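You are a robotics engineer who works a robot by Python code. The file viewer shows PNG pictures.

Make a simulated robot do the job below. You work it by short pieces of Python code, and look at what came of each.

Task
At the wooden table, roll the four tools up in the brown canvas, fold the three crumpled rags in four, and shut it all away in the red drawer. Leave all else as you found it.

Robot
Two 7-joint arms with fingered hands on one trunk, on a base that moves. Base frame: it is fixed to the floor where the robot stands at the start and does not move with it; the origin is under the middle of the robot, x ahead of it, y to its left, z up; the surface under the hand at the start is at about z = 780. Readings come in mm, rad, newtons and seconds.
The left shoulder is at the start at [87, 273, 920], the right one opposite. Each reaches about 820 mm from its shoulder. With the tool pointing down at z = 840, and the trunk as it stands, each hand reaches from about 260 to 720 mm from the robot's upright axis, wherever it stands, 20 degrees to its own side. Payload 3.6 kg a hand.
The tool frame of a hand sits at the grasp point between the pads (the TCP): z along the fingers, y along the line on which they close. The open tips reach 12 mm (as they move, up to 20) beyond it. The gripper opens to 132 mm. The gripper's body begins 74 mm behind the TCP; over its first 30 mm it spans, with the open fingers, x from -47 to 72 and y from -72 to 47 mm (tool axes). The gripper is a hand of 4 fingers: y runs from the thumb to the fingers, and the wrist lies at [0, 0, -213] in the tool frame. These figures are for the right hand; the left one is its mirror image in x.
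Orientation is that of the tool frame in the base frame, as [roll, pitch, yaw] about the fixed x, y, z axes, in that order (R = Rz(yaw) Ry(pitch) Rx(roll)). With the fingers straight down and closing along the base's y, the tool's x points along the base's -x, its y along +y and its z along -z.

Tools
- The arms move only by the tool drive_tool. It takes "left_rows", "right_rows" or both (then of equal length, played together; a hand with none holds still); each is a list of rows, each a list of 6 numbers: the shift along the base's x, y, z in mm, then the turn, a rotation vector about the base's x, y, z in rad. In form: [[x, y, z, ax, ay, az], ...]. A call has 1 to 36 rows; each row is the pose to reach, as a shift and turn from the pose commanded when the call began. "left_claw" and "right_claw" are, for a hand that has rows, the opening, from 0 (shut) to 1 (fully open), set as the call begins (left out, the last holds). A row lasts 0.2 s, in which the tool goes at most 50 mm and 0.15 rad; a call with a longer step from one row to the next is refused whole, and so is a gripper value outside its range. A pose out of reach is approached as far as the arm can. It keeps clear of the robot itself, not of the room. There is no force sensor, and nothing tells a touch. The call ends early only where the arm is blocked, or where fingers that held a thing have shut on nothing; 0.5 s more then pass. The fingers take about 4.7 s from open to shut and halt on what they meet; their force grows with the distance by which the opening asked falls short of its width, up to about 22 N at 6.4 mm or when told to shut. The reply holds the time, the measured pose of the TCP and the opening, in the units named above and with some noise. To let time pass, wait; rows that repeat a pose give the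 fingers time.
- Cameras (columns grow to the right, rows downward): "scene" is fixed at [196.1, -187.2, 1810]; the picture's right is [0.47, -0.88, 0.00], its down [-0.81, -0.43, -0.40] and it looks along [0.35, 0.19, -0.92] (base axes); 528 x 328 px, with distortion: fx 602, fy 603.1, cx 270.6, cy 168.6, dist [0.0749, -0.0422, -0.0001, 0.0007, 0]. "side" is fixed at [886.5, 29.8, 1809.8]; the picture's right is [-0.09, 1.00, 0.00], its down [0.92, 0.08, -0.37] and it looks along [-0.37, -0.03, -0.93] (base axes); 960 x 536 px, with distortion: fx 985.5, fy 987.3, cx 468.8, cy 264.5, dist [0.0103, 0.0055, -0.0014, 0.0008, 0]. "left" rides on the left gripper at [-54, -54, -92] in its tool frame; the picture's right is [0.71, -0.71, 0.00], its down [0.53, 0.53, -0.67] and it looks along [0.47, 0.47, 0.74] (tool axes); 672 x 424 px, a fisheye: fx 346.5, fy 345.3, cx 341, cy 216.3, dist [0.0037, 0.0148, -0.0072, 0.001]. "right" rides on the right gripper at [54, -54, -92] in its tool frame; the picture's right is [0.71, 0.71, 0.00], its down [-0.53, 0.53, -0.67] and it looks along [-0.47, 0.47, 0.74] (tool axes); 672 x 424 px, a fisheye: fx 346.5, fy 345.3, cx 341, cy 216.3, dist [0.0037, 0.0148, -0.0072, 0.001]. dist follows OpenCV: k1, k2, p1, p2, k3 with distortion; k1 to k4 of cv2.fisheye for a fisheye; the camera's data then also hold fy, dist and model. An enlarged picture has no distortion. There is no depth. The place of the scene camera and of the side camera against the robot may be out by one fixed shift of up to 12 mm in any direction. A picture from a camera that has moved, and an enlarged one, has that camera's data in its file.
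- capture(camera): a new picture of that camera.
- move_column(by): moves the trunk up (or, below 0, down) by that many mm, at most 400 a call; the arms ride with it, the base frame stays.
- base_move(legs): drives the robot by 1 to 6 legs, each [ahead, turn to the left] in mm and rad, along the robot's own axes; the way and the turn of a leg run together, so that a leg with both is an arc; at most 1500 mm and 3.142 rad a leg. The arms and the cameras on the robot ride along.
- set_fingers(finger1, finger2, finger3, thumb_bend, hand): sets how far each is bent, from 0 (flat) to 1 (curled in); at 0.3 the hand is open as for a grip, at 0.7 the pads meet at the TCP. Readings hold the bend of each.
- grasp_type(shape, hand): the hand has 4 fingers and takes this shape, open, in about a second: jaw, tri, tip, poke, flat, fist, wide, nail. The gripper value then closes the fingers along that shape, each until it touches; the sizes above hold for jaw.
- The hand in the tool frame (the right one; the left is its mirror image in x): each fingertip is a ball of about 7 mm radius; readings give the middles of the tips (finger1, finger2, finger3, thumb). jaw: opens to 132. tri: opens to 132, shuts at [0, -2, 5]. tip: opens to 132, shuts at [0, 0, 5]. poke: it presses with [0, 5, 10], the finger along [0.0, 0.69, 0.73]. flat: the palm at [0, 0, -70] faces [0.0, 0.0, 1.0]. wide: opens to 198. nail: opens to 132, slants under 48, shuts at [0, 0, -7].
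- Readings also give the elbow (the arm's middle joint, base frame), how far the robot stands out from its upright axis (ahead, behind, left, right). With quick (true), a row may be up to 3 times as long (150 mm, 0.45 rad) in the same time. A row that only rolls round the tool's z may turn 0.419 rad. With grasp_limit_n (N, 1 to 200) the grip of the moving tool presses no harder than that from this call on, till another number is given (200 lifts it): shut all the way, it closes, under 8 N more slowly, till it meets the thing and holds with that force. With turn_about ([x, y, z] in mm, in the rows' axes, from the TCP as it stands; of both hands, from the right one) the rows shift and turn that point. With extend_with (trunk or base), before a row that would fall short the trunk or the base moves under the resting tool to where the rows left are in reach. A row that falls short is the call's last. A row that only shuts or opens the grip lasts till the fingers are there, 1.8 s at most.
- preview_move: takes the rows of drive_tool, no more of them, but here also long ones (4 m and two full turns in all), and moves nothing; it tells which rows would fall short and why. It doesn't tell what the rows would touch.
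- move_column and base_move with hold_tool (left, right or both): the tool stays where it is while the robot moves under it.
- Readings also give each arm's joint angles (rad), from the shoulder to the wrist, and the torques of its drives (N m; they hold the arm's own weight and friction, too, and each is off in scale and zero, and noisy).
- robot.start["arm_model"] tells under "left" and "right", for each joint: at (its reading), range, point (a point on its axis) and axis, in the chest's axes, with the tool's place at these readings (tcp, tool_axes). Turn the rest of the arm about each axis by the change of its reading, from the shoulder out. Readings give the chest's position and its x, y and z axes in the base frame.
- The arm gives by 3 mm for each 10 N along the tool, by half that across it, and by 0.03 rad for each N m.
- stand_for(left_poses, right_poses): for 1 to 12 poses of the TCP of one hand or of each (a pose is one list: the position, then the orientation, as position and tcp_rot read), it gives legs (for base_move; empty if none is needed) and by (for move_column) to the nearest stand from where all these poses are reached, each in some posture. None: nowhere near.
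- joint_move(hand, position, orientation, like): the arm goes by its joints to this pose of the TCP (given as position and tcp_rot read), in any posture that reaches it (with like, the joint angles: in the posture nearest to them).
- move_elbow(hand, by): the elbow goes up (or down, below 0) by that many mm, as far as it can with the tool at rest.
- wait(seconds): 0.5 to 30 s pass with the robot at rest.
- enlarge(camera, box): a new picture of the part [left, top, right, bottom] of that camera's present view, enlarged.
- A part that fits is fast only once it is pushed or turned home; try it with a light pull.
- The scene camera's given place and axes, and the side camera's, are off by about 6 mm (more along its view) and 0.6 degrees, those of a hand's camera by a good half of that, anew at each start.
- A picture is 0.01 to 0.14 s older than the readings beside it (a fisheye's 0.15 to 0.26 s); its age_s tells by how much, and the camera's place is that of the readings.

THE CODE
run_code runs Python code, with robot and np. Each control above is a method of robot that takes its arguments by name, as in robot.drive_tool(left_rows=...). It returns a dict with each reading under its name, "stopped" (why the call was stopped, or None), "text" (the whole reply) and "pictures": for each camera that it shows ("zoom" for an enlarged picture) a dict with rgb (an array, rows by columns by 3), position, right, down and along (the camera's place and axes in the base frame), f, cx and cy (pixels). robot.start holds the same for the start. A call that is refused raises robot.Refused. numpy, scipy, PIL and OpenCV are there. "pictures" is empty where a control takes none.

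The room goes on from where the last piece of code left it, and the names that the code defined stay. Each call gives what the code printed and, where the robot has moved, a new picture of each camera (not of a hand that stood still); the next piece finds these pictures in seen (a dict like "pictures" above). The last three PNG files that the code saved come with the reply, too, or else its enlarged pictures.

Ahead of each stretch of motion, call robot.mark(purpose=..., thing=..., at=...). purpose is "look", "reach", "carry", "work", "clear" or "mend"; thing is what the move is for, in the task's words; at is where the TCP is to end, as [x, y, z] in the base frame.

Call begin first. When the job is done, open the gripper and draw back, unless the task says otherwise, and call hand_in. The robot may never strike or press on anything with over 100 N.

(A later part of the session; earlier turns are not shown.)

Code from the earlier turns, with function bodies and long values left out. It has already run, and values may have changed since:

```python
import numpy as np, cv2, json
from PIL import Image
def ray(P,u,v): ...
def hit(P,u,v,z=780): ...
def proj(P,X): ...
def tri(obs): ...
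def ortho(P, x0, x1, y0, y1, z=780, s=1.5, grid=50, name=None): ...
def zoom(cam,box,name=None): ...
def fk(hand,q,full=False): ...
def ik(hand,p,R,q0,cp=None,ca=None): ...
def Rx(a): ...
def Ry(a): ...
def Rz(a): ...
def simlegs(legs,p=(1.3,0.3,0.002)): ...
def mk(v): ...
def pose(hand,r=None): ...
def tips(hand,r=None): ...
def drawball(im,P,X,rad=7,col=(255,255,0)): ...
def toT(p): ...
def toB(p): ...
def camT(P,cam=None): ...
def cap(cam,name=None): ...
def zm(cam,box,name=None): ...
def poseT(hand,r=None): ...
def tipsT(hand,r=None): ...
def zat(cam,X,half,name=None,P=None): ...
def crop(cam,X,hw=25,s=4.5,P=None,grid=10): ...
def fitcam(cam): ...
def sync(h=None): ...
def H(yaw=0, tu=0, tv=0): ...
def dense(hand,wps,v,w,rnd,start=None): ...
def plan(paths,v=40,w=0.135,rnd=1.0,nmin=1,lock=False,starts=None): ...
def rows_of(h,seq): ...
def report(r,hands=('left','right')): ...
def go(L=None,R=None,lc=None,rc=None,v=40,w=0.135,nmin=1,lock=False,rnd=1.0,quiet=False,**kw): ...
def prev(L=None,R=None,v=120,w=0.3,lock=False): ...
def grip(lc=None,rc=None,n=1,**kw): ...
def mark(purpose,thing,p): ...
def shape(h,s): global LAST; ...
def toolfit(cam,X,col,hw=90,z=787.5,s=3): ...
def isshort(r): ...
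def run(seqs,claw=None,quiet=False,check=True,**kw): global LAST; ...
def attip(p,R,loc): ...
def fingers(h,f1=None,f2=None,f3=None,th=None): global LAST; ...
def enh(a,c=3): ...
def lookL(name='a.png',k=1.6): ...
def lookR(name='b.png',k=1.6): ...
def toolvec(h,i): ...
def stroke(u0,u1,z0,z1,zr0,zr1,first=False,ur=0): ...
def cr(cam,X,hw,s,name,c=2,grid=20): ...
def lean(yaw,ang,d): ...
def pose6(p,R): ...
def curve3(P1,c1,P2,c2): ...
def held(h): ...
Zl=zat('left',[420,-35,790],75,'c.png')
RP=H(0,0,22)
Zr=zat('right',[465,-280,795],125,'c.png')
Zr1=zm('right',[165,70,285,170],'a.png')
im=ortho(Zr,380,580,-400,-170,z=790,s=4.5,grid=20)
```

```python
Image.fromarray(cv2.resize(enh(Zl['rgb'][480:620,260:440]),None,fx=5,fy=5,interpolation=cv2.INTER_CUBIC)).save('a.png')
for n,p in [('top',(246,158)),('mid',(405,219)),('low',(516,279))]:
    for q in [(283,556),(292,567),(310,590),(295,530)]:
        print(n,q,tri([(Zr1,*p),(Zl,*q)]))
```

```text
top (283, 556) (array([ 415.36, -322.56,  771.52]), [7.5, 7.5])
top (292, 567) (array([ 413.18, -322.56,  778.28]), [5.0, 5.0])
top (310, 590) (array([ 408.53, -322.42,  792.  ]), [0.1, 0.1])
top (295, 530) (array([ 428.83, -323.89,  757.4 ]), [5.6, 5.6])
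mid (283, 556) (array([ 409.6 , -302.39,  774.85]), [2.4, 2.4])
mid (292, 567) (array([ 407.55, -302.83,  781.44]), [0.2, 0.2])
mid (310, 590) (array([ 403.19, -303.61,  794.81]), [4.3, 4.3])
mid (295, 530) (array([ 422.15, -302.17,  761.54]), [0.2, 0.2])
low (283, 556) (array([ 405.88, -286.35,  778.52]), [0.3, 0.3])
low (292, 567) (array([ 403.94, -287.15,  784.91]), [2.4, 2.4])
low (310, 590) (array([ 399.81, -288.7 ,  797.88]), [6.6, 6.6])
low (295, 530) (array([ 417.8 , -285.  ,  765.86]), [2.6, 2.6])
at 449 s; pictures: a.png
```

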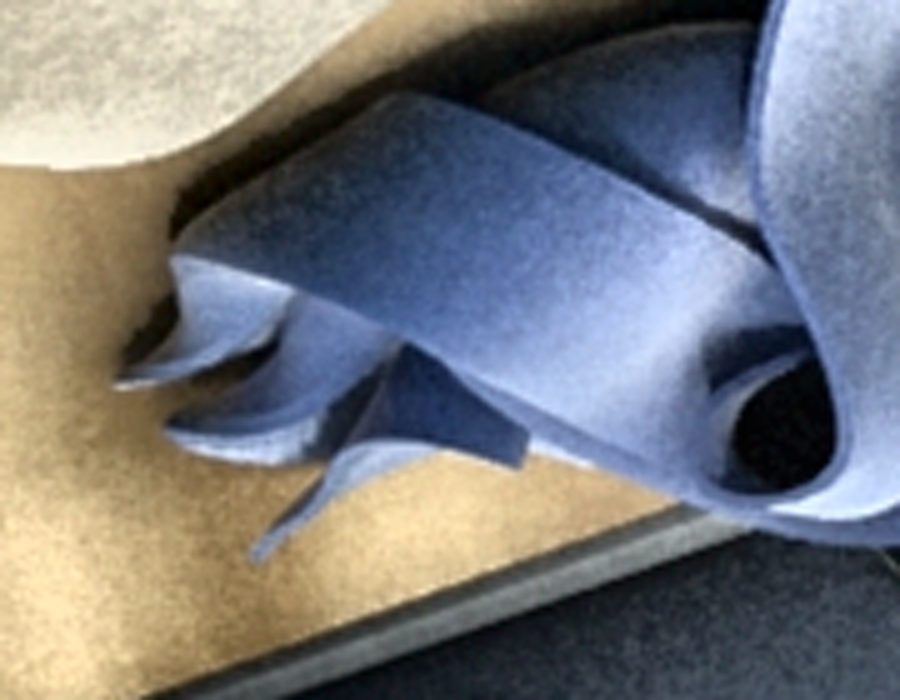

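```python
f=lambda x,y:(260+x/5,480+y/5)
print('edge to left');curve3(Zr1,[(280,200),(315,250),(355,310),(400,365),(450,420),(495,485)],Zl,[f(255,558),f(300,500),f(335,455),f(370,400),f(410,345),f(470,385),f(530,430)])
print('edge to back');curve3(Zr1,[(215,168),(180,195),(130,238),(88,270)],Zl,[f(255,560),f(300,525),f(350,490),f(400,465),f(440,450)])
for z in(781,790,800):print(z,[hit(Zr1,u,v,z).round(0)[:2] for u,v in[(215,168),(180,195),(130,238),(88,270)]])
prev(R=[attip([418,-314,793],H(0,8,0),[0,0,5])])
```

```text
edge to left
(280, 200) [ 409.21 -316.41  793.89] 0.0 [312.77 589.32]
(315, 250) [ 412.62 -309.6   793.49] 0.02 [317.58 583.12]
(355, 310) [ 417.27 -301.14  792.82] 0.01 [324.16 574.65]
(400, 365) [ 419.78 -292.12  793.4 ] 0.01 [328.29 568.98]
(450, 420) [ 421.42 -282.22  794.51] 0.01 [331.39 564.1 ]
(495, 485) [ 427.58 -270.86  793.21] 0.01 [340.37 551.24]
edge to back
(215, 168) [ 414.51 -324.9   790.5 ] 0.0 [319.94 585.05]
(180, 195) [ 424.34 -326.87  787.76] 0.0 [335.18 575.41]
(130, 238) [ 433.09 -328.77  788.34] 2.07 [348. 570.]
(88, 270) [ 435.74 -330.08  790.65] 5.71 [348. 570.]
781 [array([ 422., -326.]), array([ 430., -327.]), array([ 443., -330.]), array([ 453., -332.])]
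790 [array([ 415., -325.]), array([ 422., -327.]), array([ 434., -329.]), array([ 444., -331.])]
800 [array([ 407., -324.]), array([ 414., -326.]), array([ 425., -328.]), array([ 435., -330.])]
2 rows: every row is in reach
at 449 s; pictures: scene, side
```

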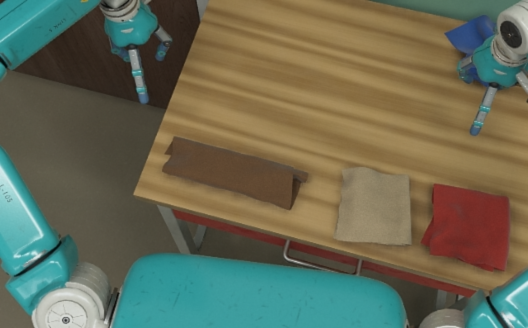

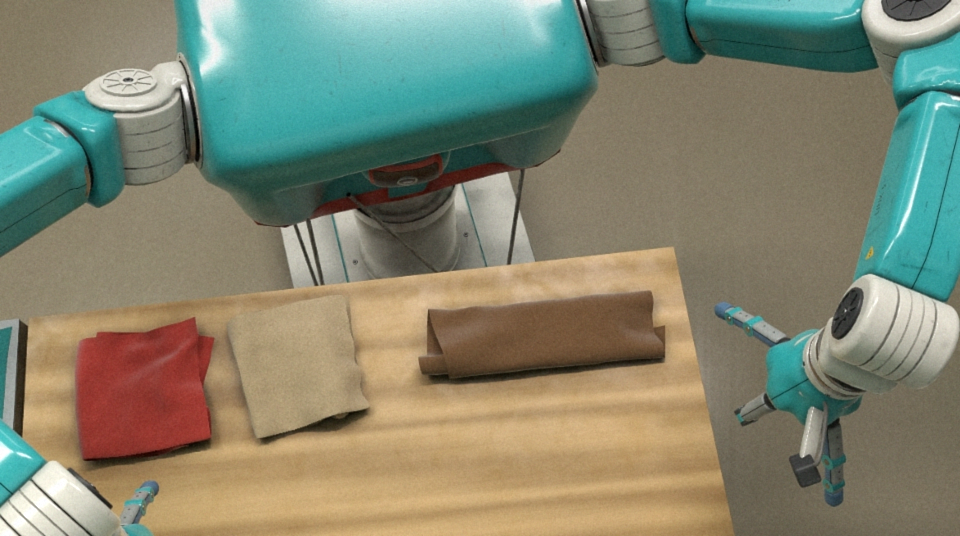

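```python
d=np.array([0.89,0.46,0]);RD1=lean(-63,28,d[:2]);c0=np.array([408.5,-322.4,0])
mark('reach','blue rag',[392,-331,800])
go(R=[((350,-320,860),lean(-40,20,d[:2])),attip(c0-28*d+[0,0,810],RD1,[0,0,5])+(18,),attip(c0-18*d+[0,0,798],RD1,[0,0,5])+(8,)],rc=18)
print(tipsT('right'))
Zr3=zat('right',[418,-315,792],95,'a.png');zat('scene',[418,-315,792],30,'b.png')
```

```text
right t=451.8 pos [ 389.5 -331.8  802.6] err [-0.9 -0.   0.2] rot err [ 0.2  0.1 -0.2] gap 18.6 tip q [2.087, 1.564, -1.878, 1.621, 1.897, -0.944, 0.086]
[[ 342.18 -248.08  811.84]
 [ 403.26 -324.7   805.4 ]
 [ 428.68 -416.22  808.62]
 [ 378.73 -336.58  791.26]]
at 452 s; pictures: scene, right, side, a.png, b.png
```

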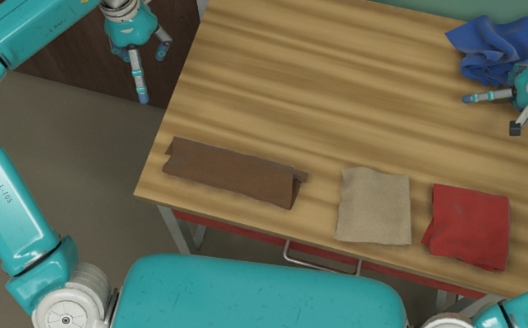

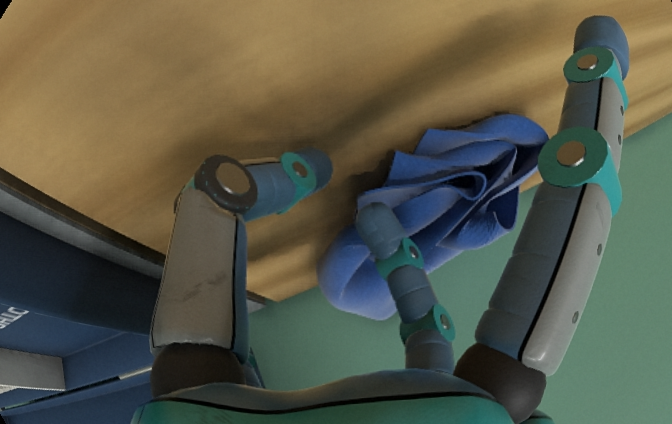

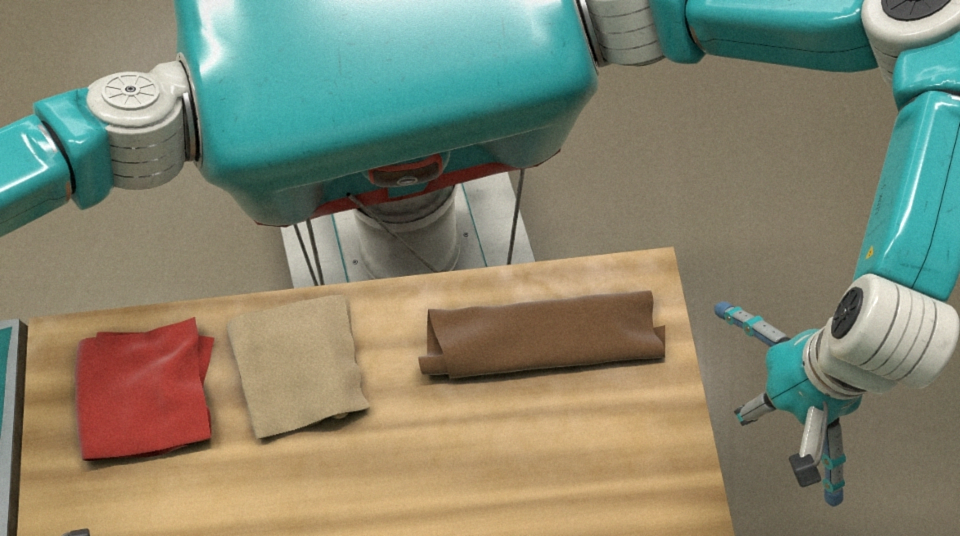

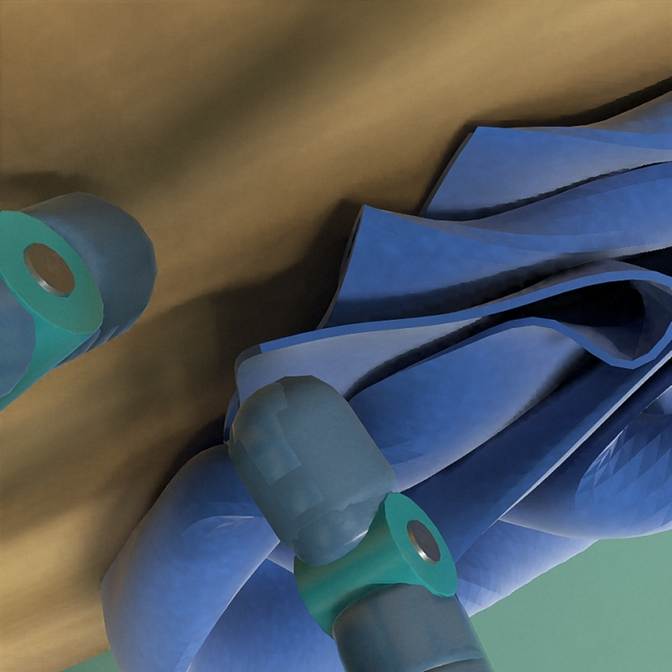

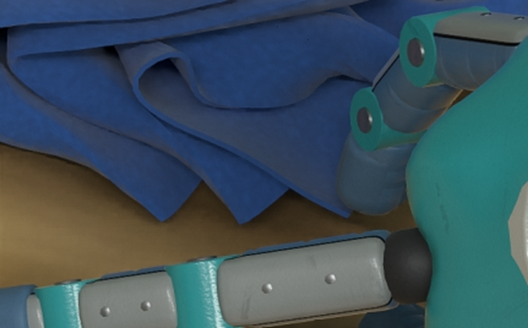

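```python
print('T1',tri([(Zr3,258,346),(Zr1,246,158)]),tri([(Zr3,240,355),(Zr1,240,160)]))
print('mid',tri([(Zr3,363,205),(Zr1,405,219)]),'low',tri([(Zr3,477,127),(Zr1,516,279)]))
print('left edge');curve3(Zr1,[(280,200),(315,250),(355,310),(400,365)],Zr3,[(258,346),(330,330),(420,320),(480,310),(540,285),(600,262)])
print('fold');curve3(Zr1,[(240,347),(290,362),(330,380),(375,405),(405,435)],Zr3,[(350,400),(400,372),(450,348),(500,325),(540,320),(580,340),(620,365)])
```

```text
T1 (array([ 407.39, -322.51,  793.73]), [0.2, 0.2]) (array([ 409.2 , -324.02,  792.74]), [1.2, 1.2])
mid (array([ 408.3 , -302.88,  780.74]), [0.1, 0.1]) low (array([ 405.  , -286.44,  779.32]), [0.0, 0.0])
left edge
(280, 200) [ 408.71 -316.39  794.52] 0.01 [308.42 334.8 ]
(315, 250) [ 411.12 -309.62  795.32] 0.03 [362.89 326.35]
(355, 310) [ 414.02 -301.31  796.71] 0.0 [430.08 318.32]
(400, 365) [ 416.35 -292.48  797.44] 0.02 [497.39 302.75]
fold
(240, 347) [ 436.68 -310.    792.31] 0.05 [368.42 389.69]
(290, 362) [ 431.73 -303.67  793.89] 0.05 [410.86 366.79]
(330, 380) [ 428.91 -298.1   794.95] 0.0 [450.27 347.87]
(375, 405) [ 426.82 -291.39  795.77] 0.03 [498.21 325.82]
(405, 435) [ 425.08 -286.05  799.08] 0.0 [546.68 323.34]
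at 452 s; pictures: none, as the robot has not moved
```

```python
c0=np.array([407.5,-322.5,0])
mark('reach','blue rag',[420,-316,798])
go(R=[attip(c0-6*d+[0,0,794.5],RD1,[0,0,5])+(7,),attip(c0+17*d+[0,-0.5,794.3],RD1,[0,0,5])+(6,)],quiet=True)
print(tipsT('right'))
zat('right',[418,-315,792],95,'a.png')
grip(rc=0)
print(tipsT('right'),held('right'))
zat('right',[418,-315,792],95,'b.png');zat('scene',[418,-315,792],30,'c.png')
```

```text
[[ 372.25 -231.93  807.46]
 [ 433.4  -308.5   801.17]
 [ 458.92 -399.99  804.62]
 [ 408.87 -320.44  787.08]]
right t=455.3 pos [ 419.6 -315.7  798.5] err [-0.9  0.6 -0.2] rot err [ 0.1  0.1 -0.2] gap 0.0 tip q [2.044, 1.452, -1.854, 1.492, 1.929, -0.937, 0.059]
[[ 378.3  -237.99  802.34]
 [ 428.81 -311.22  793.07]
 [ 458.07 -392.5   798.42]
 [ 418.45 -316.24  790.01]] 11.9
at 455 s; pictures: scene, right, side, a.png, b.png, c.png
```

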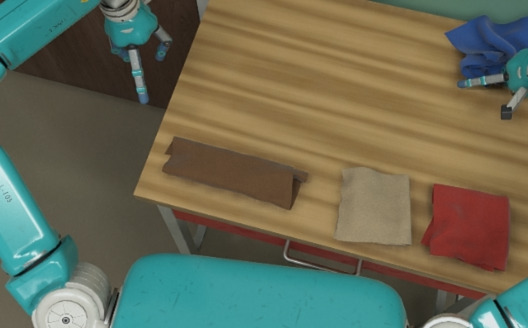

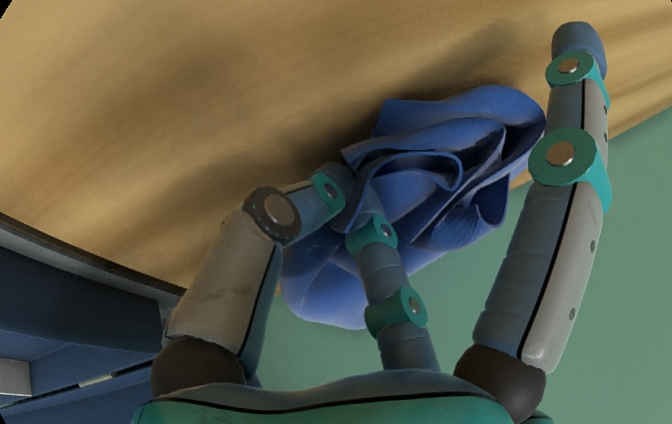

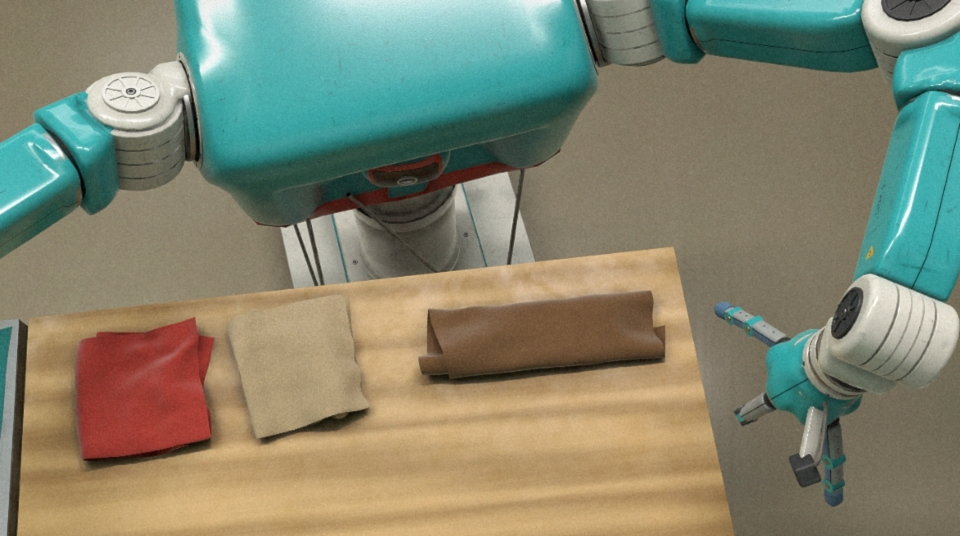

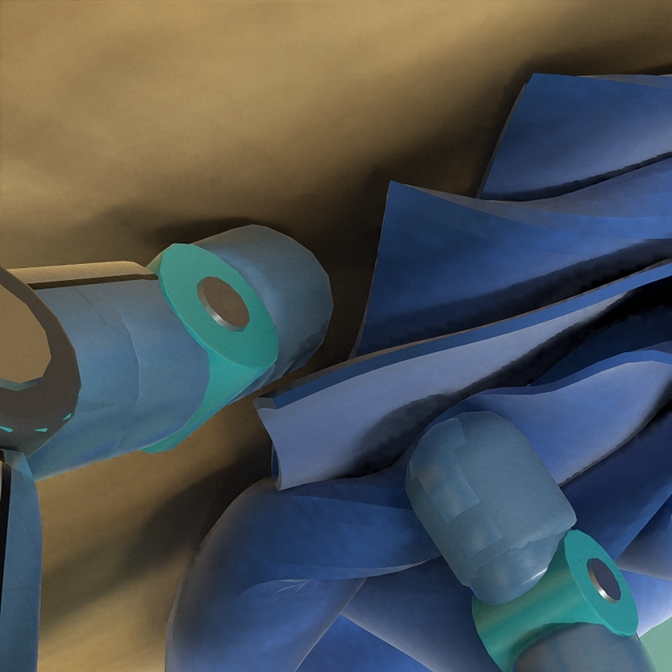

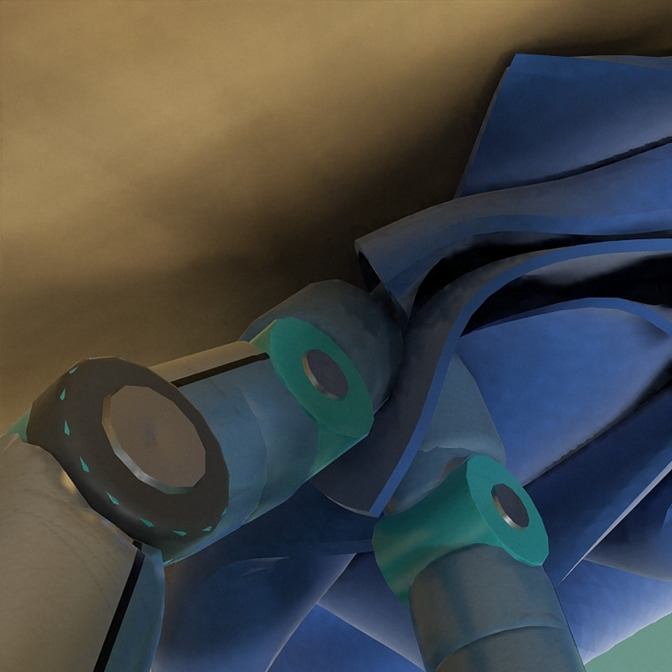

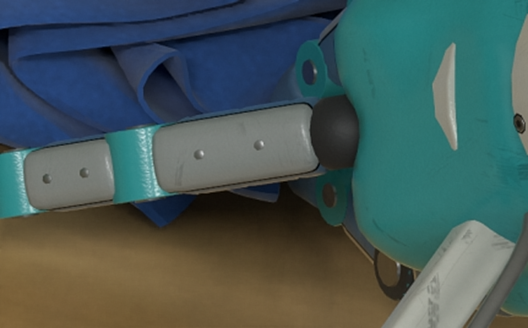

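```python
mark('carry','blue rag',[290,-170,900])
go(R=[((408,-320,815),RD1,10),((345,-275,865),lean(-70,22,(1,0.2)),20),((290,-170,905),lean(-95,15,(1,0)),25)])
print(held('right'))
cr('scene',[390,-230,800],160,3,'a.png');lookR('b.png')
```

```text
right t=458.2 pos [ 288.7 -170.   905.4] err [-1.3  0.   0.4] rot err [-0.  -0.2  0.3] gap 0.0 tip q [2.459, 1.227, -1.841, 1.759, 1.963, -1.412, 1.162]
11.9
at 458 s; pictures: scene, right, side, a.png, b.png
```

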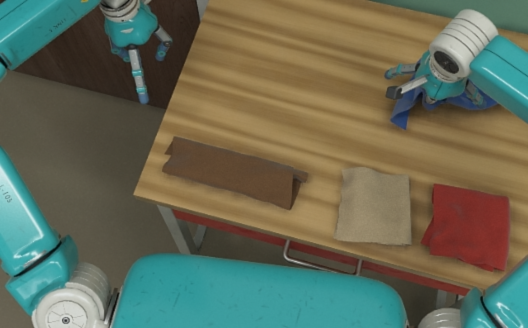

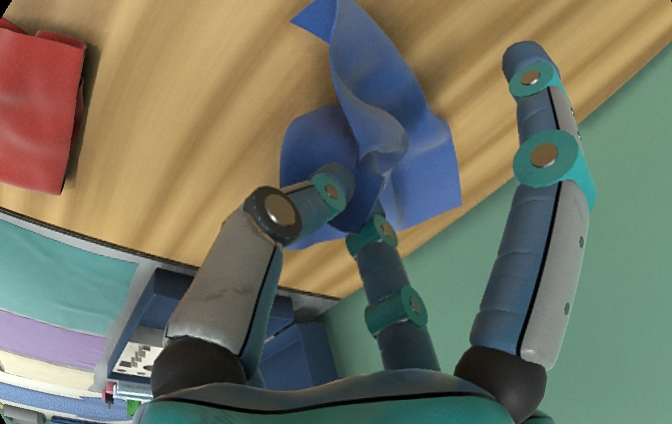

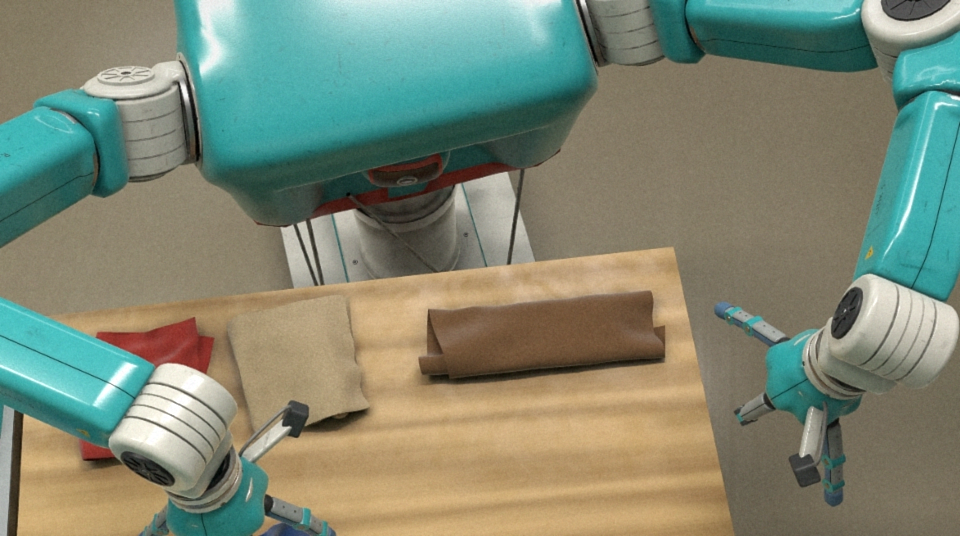

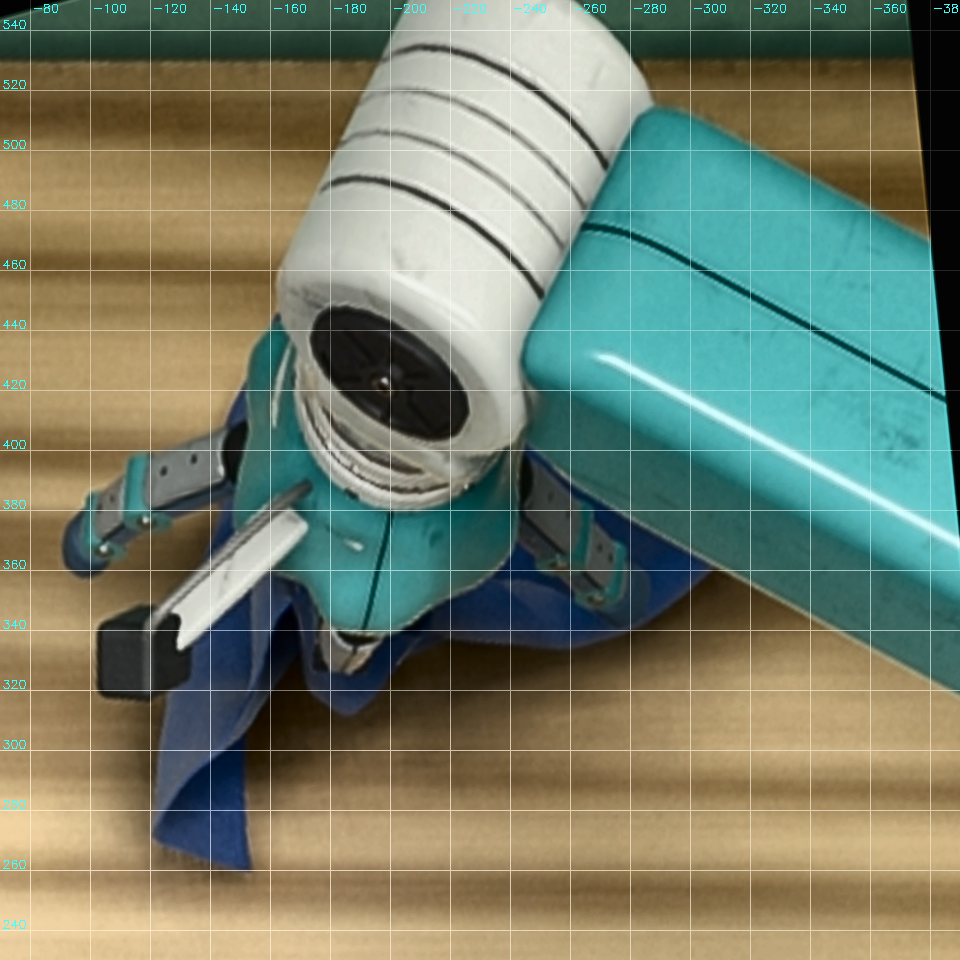

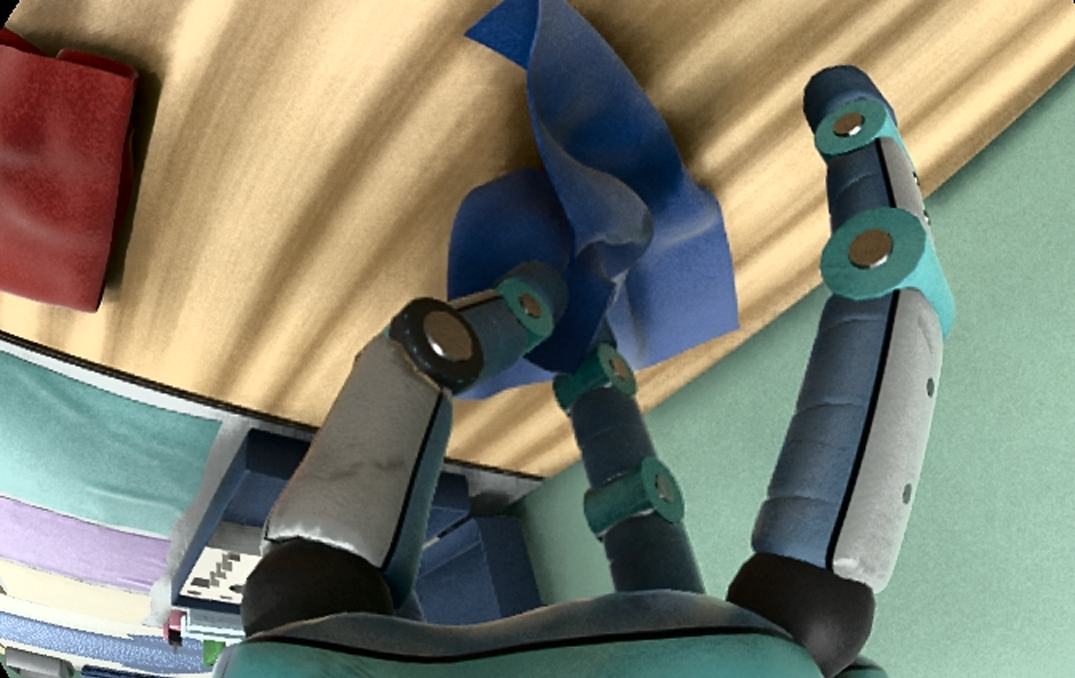

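```python
Za=zm('right',[250,0,480,260],'a.png');Zb=zm('right',[305,130,425,250],'b.png');Zc=zat('scene',[300,-170,830],55,'c.png')
PR=cap('right');print(hit(PR,461,206,781),hit(PR,290,21,781),hit(PR,448,122,781),hit(PR,285,125,790))
```

```text
[ 528.73 -205.43  781.  ] [ 270.75 -157.14  781.  ] [ 418.64 -147.33  781.  ] [ 309.05 -216.39  790.  ]
at 458 s; pictures: a.png, b.png, c.png
```

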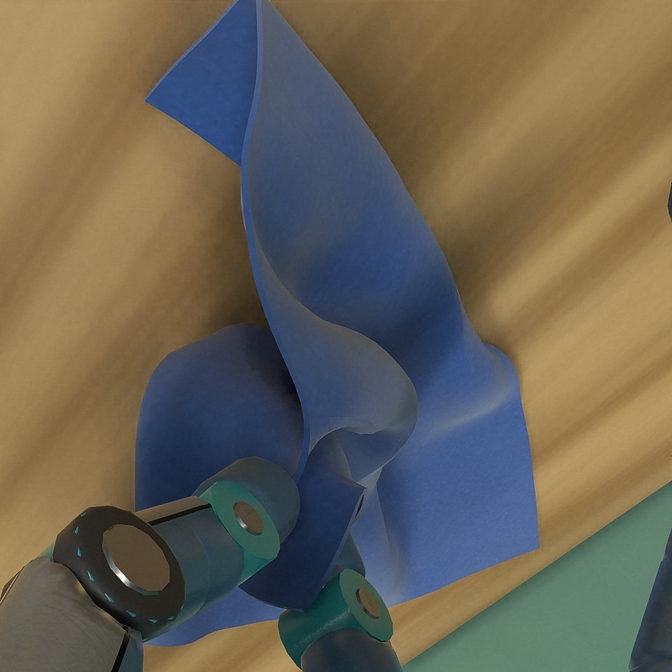

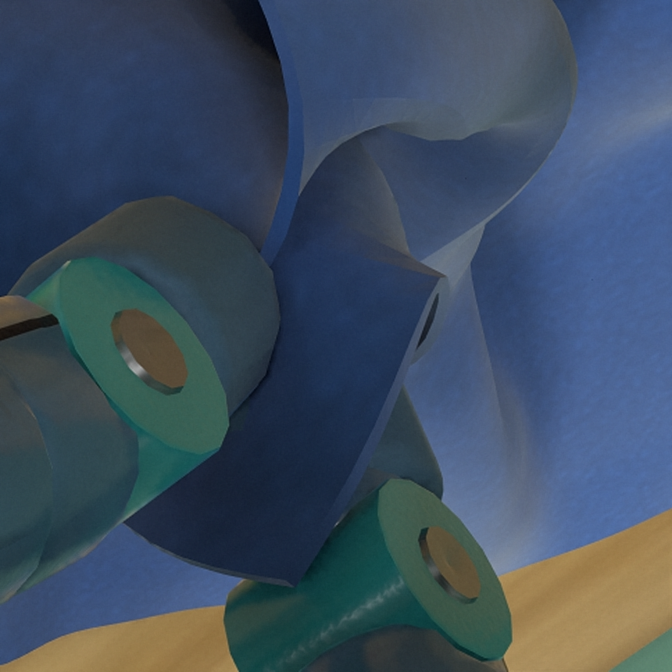

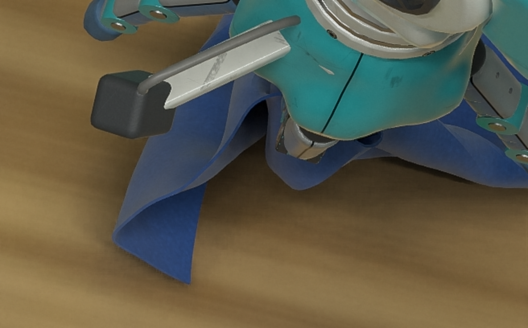

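```python
print('G',tri([(Zc,191,283),(Za,147,100)]))
curve3(Za,[(260,5),(258,90),(244,170),(255,250),(285,350),(307,430),(300,478)],Zc,[(191,283),(114,238),(135,212),(180,190),(215,170),(240,145),(270,120),(285,110)])
print(tipsT('right'))
zat('scene',[290,-165,870],28,'a.png');zat('side',[280,-165,850],70,'b.png')
```

```text
G (array([ 271.44, -156.85,  780.27]), [0.7, 0.7])
(260, 5) [ 271.6  -123.98  810.61] 0.03 [124.51 224.99]
(258, 90) [ 323.07 -150.92  696.77] 0.02 [160.52 265.19]
(244, 170) [ 272.86 -140.92  847.91] 0.08 [188.64 185.06]
(255, 250) [ 282.55 -150.13  850.6 ] 0.08 [219.58 165.42]
(285, 350) [ 298.79 -161.17  855.99] 0.02 [260.27 128.11]
(307, 430) [ 300.65 -165.81  873.22] 2.57 [285. 110.]
(300, 478) [ 286.53 -162.35  896.79] 3.72 [285. 110.]
[[ 295.88  -96.12  903.22]
 [ 297.49 -170.69  897.82]
 [ 281.59 -254.44  903.84]
 [ 285.64 -169.53  897.41]]
at 458 s; pictures: a.png, b.png
```

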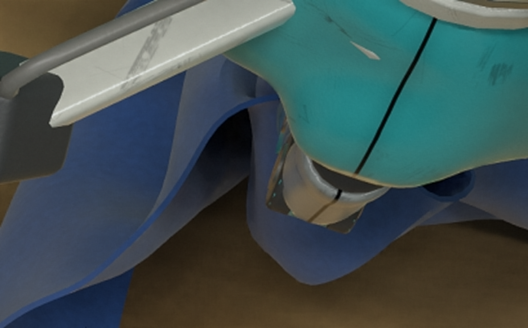

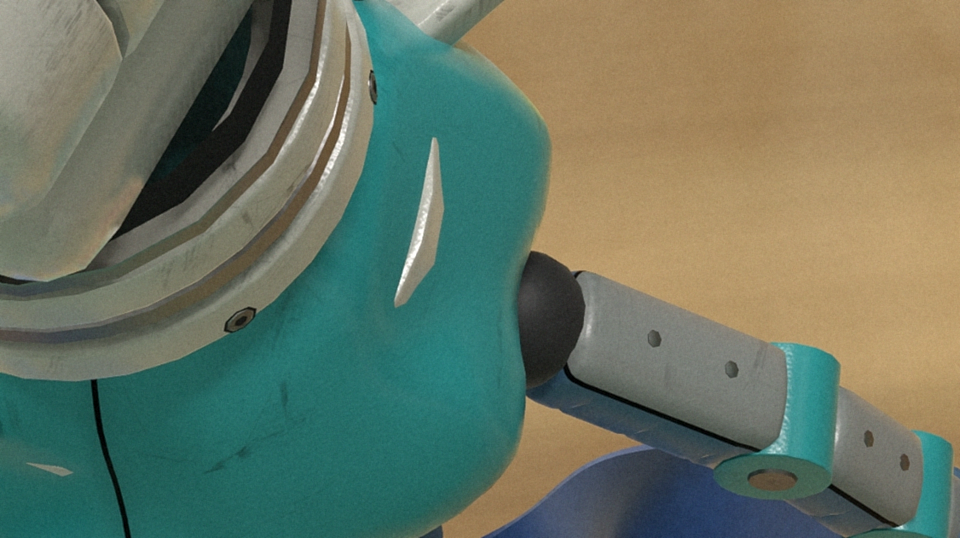

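```python
mark('carry','blue rag',[275,105,1040])
RE=H(-90,12,14)
go(R=[((282,-40,975),H(-92,14,6),25),((275,105,1040),RE,22)])
LAST=robot.wait(seconds=1)
print(held('right'))
Z3=zat('scene',[280,70,880],110,'a.png');Z4=zat('side',[260,90,860],170,'b.png');PL=lookL('c.png')
```

```text
right t=461.5 pos [ 274.4  105.6 1040.3] err [-0.6  0.6  0.3] rot err [-0.1 -0.3  0.2] gap 0.0 tip q [2.531, 0.419, -1.604, 0.709, 2.222, -1.613, 1.028]
11.9
at 464 s; pictures: scene, right, side, a.png, b.png, c.png
```

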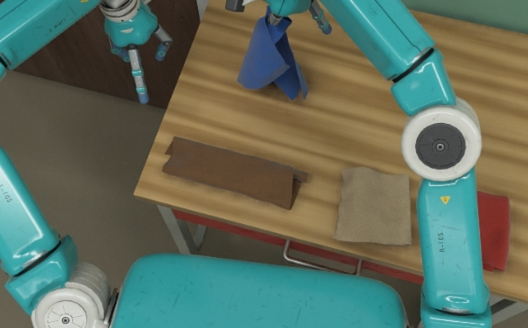

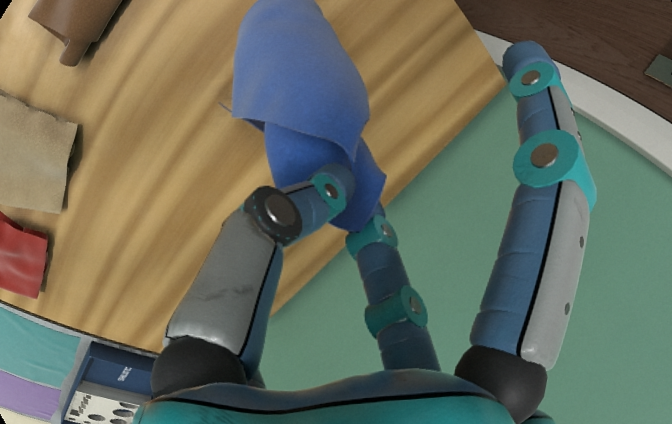

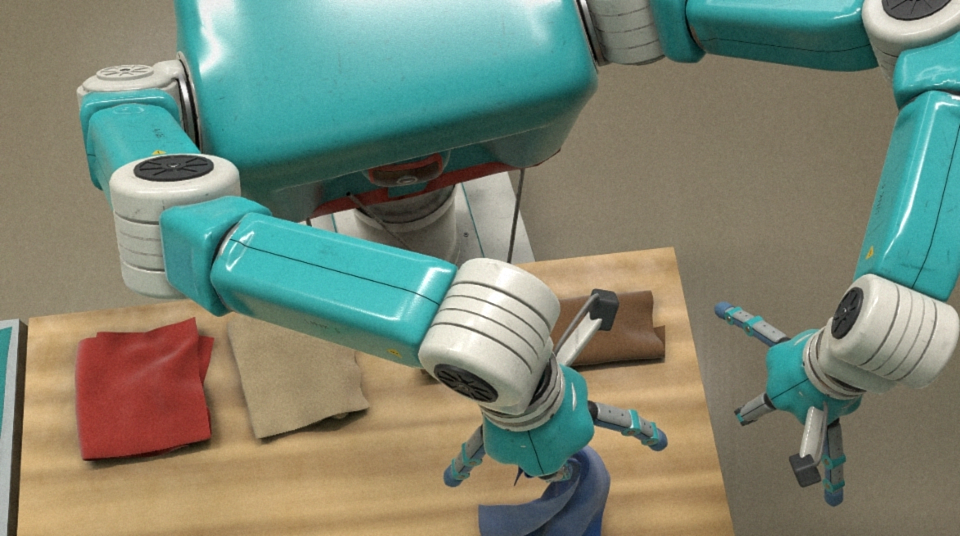

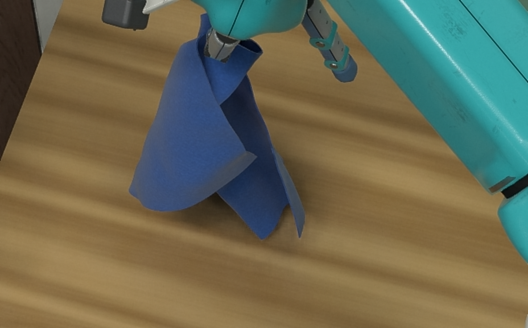

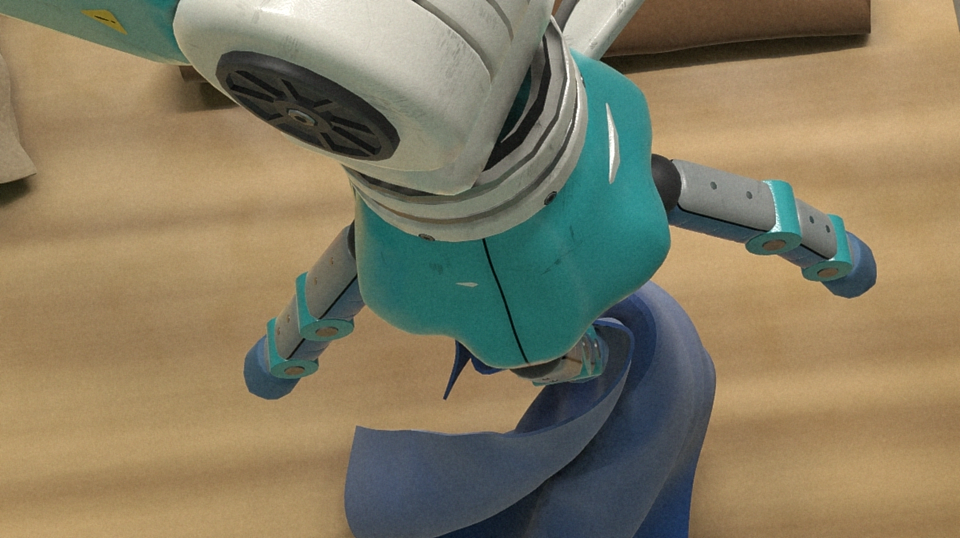

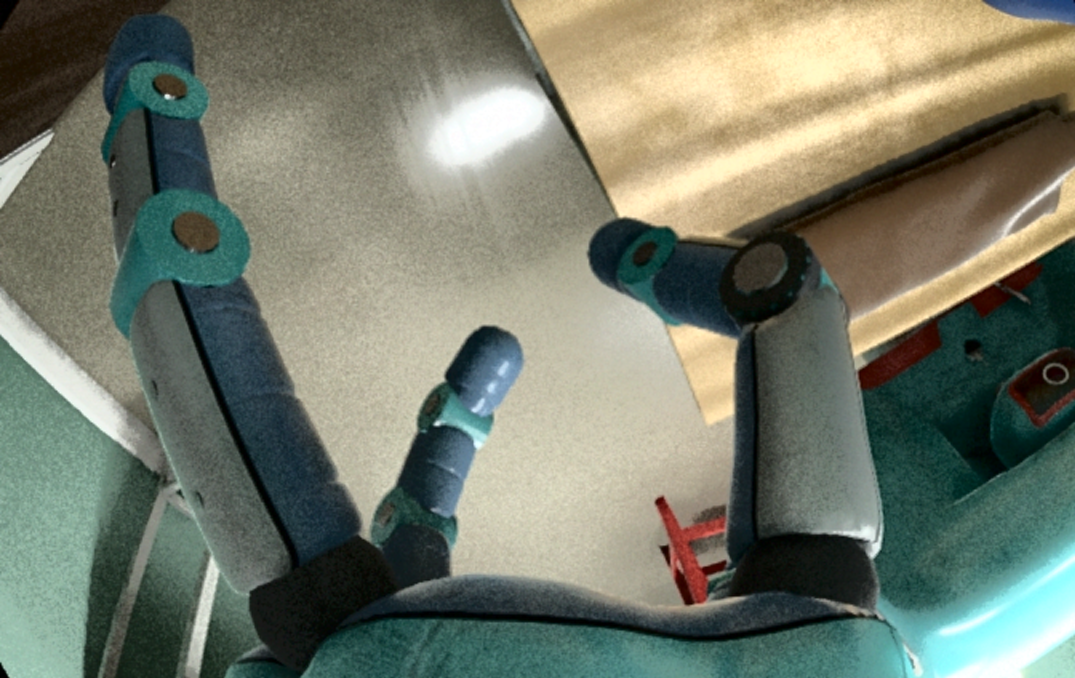

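```python
Z2=zm('right',[200,0,400,200],'a.png');Z3b=zat('scene',[255,110,880],50,'b.png');PR=cap('right')
print('G',tri([(Z3,256,157),(Z4,445,399)]),tri([(Z3,256,157),(PR,233,118)]))
print('H',tri([(Z3,300,238),(Z4,356,427)]),tri([(Z3,300,238),(PR,220,102)]))
```

```text
G (array([270.75,  74.85, 901.72]), [0.5, 0.5]) (array([261.1 ,  72.74, 917.73]), [0.7, 0.7])
H (array([264.12,  41.72, 814.15]), [6.1, 6.1]) (array([278.41,  38.74, 787.91]), [1.4, 1.4])
at 465 s; pictures: a.png, b.png
```

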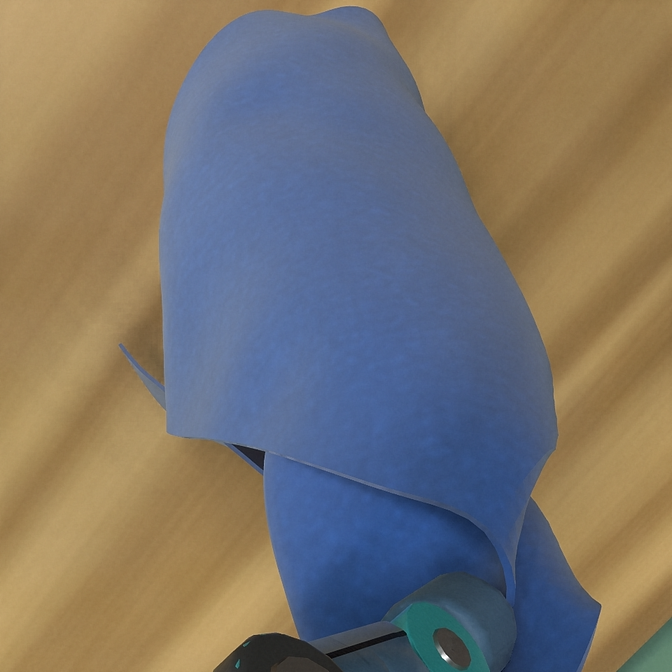

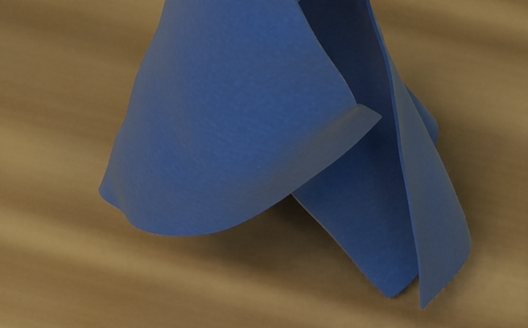

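```python
mark('reach','blue rag',[255,250,945])
RE2=H(90,8,10);RH=H(90,0,-82)
Lw=[((240,315,920),H(55,0,-40)),((255,255,948),RH)]
Rw=[((262,92,1072),H(-45,11,13)),((250,78,1080),H(25,10,12)),((245,70,1080),RE2)]
prev(L=Lw,R=Rw)
```

```text
11 rows: every row is in reach
at 465 s; pictures: scene, side
```

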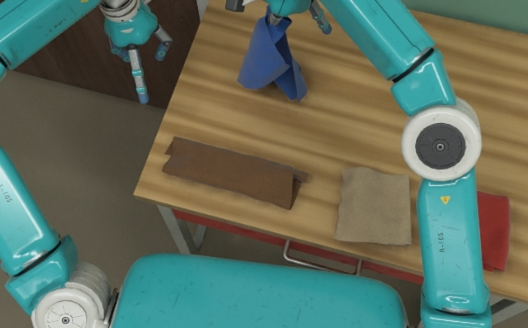

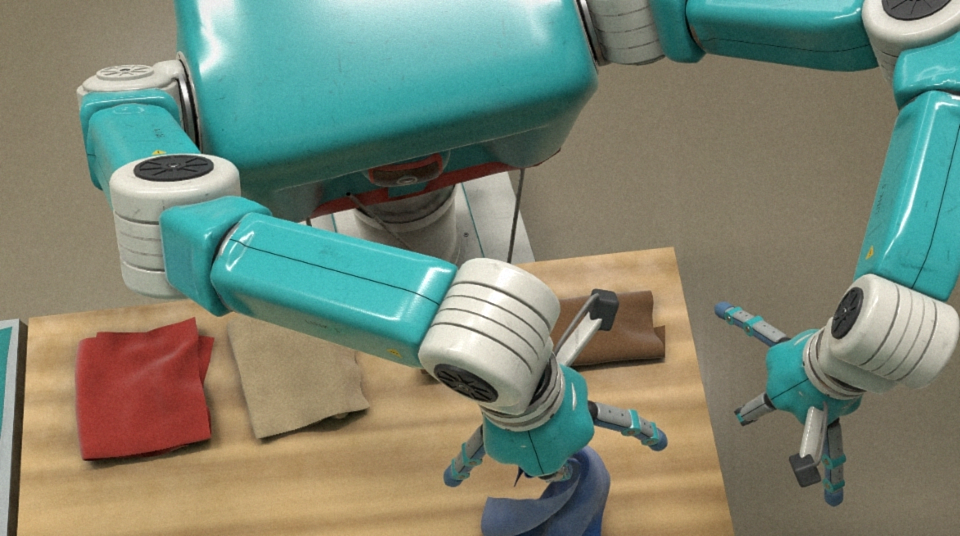

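```python
go(L=Lw,R=Rw,lc=34)
LAST=robot.wait(seconds=2)
print(held('right'),tipsT('left'))
Z3=zat('scene',[250,90,930],90,'a.png');Z4=zat('side',[250,110,930],130,'b.png');PL=lookL('c.png')
```

```text
left t=470.3 pos [255.1 255.8 947.6] err [ 0.1  0.8 -0.4] rot err [ 0.2 -0.1  0.1] gap 34.2 tip q [1.976, 1.237, -1.777, 1.304, 0.278, 1.309, -0.108]
right t=470.3 pos [ 244.4   70.2 1079.9] err [-0.6  0.2 -0.1] rot err [-0.1  0.1 -0. ] gap 0.0 tip q [2.515, 0.414, -1.299, 0.607, 2.0, -1.911, -2.096]
8.6 [[ 255.79  278.84  854.31]
 [ 230.86  251.24  946.64]
 [ 254.45  252.82 1043.84]
 [ 279.26  250.93  947.22]]
at 472 s; pictures: scene, right, left, side, a.png, b.png, c.png
```

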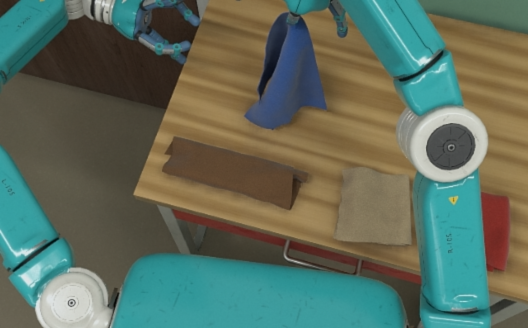

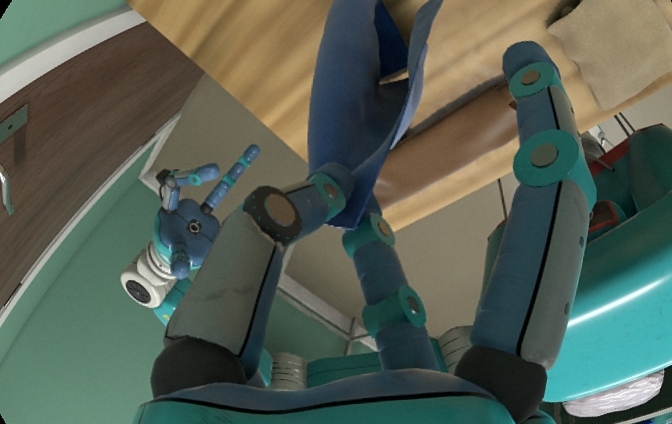

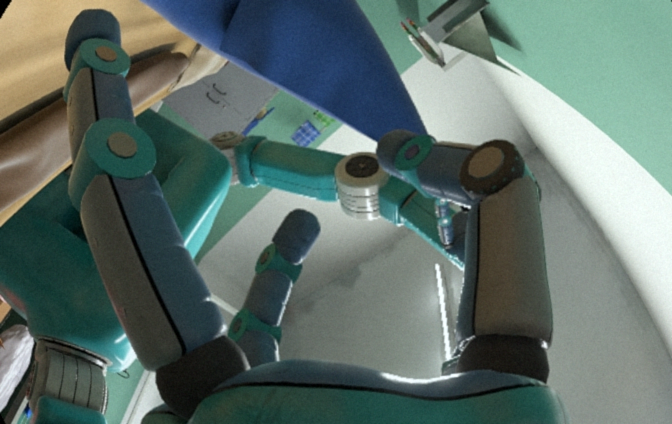

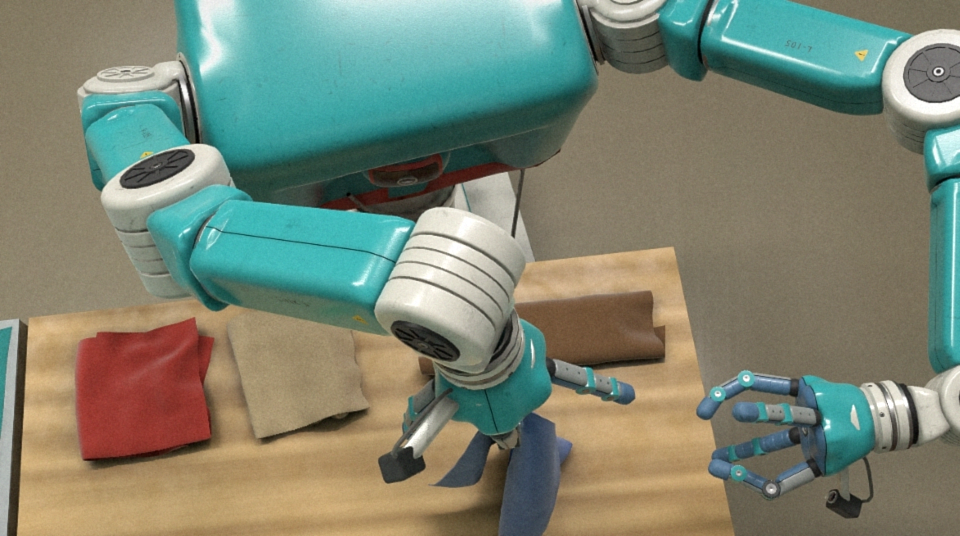

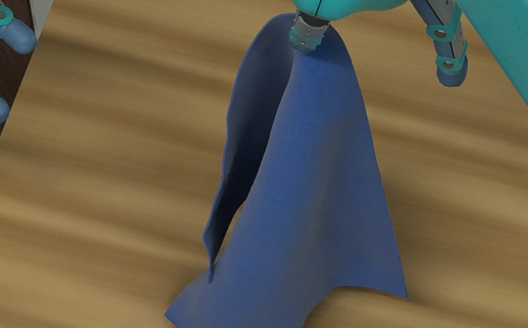

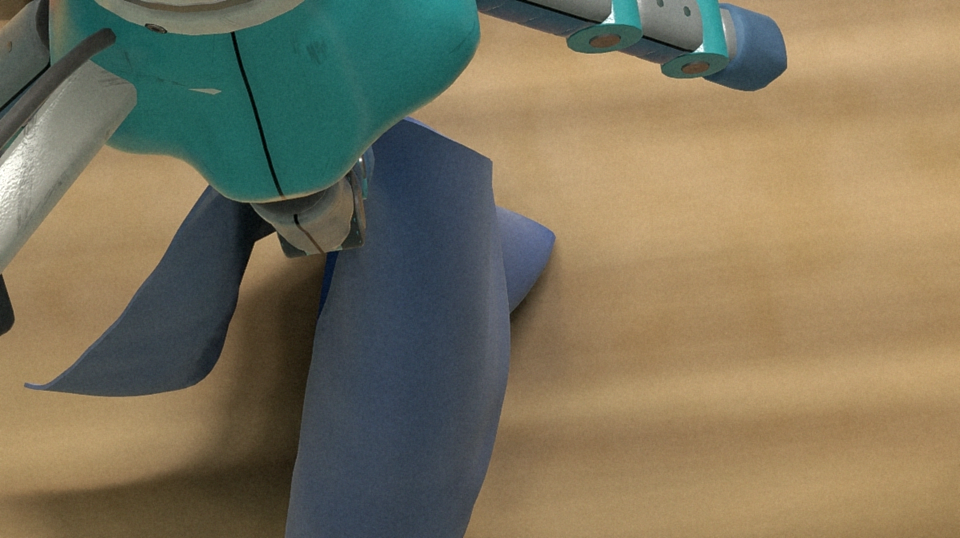

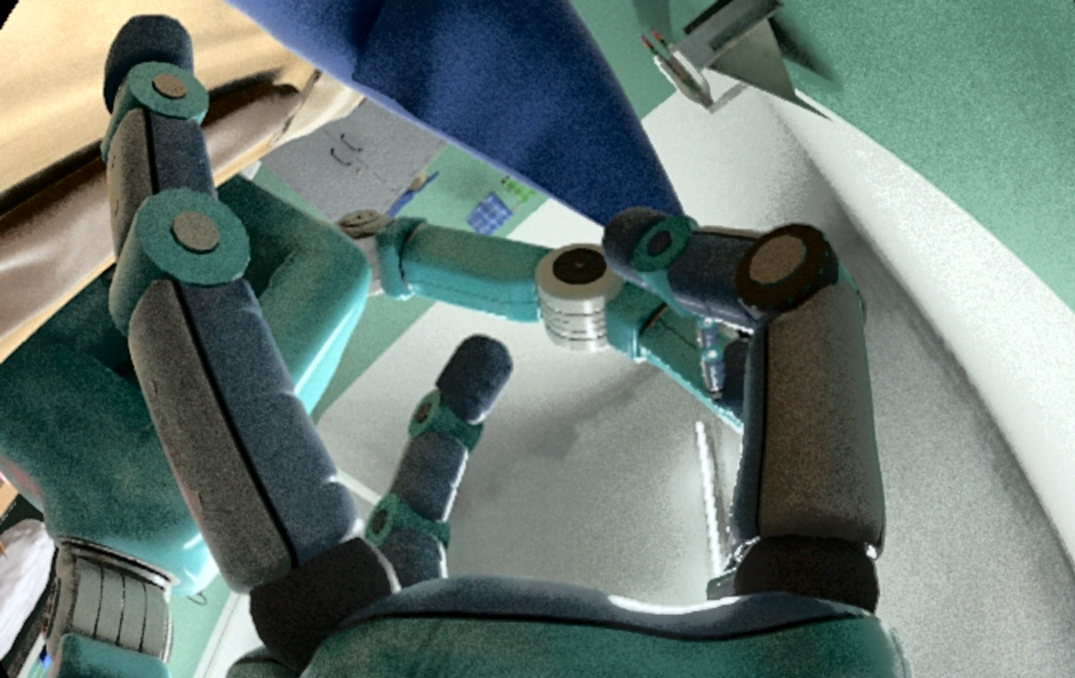

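```python
print('G',tri([(Z3,211,281),(Z4,492,161)]),tri([(Z3,211,281),(PL,222,48)]))
print('H',tri([(Z3,407,298),(Z4,25,385)]))
print('F',tri([(Z3,166,314),(Z4,555,237)]))
G=tri([(Z3,211,281),(Z4,492,161)])[0]
Z1=zat('left',G+[15,0,15],70,'a.png');Z3=zat('scene',G+[15,0,10],32,'b.png');Z4=zat('side',G+[15,0,10],60,'c.png')
```

```text
G (array([208.85, 118.17, 854.56]), [6.0, 6.0]) (array([209.65, 113.  , 851.34]), [1.0, 1.0])
H (array([247.1 ,  -3.88, 824.  ]), [0.1, 0.1])
F (array([216.46, 146.24, 782.71]), [0.4, 0.4])
at 472 s; pictures: a.png, b.png, c.png
```

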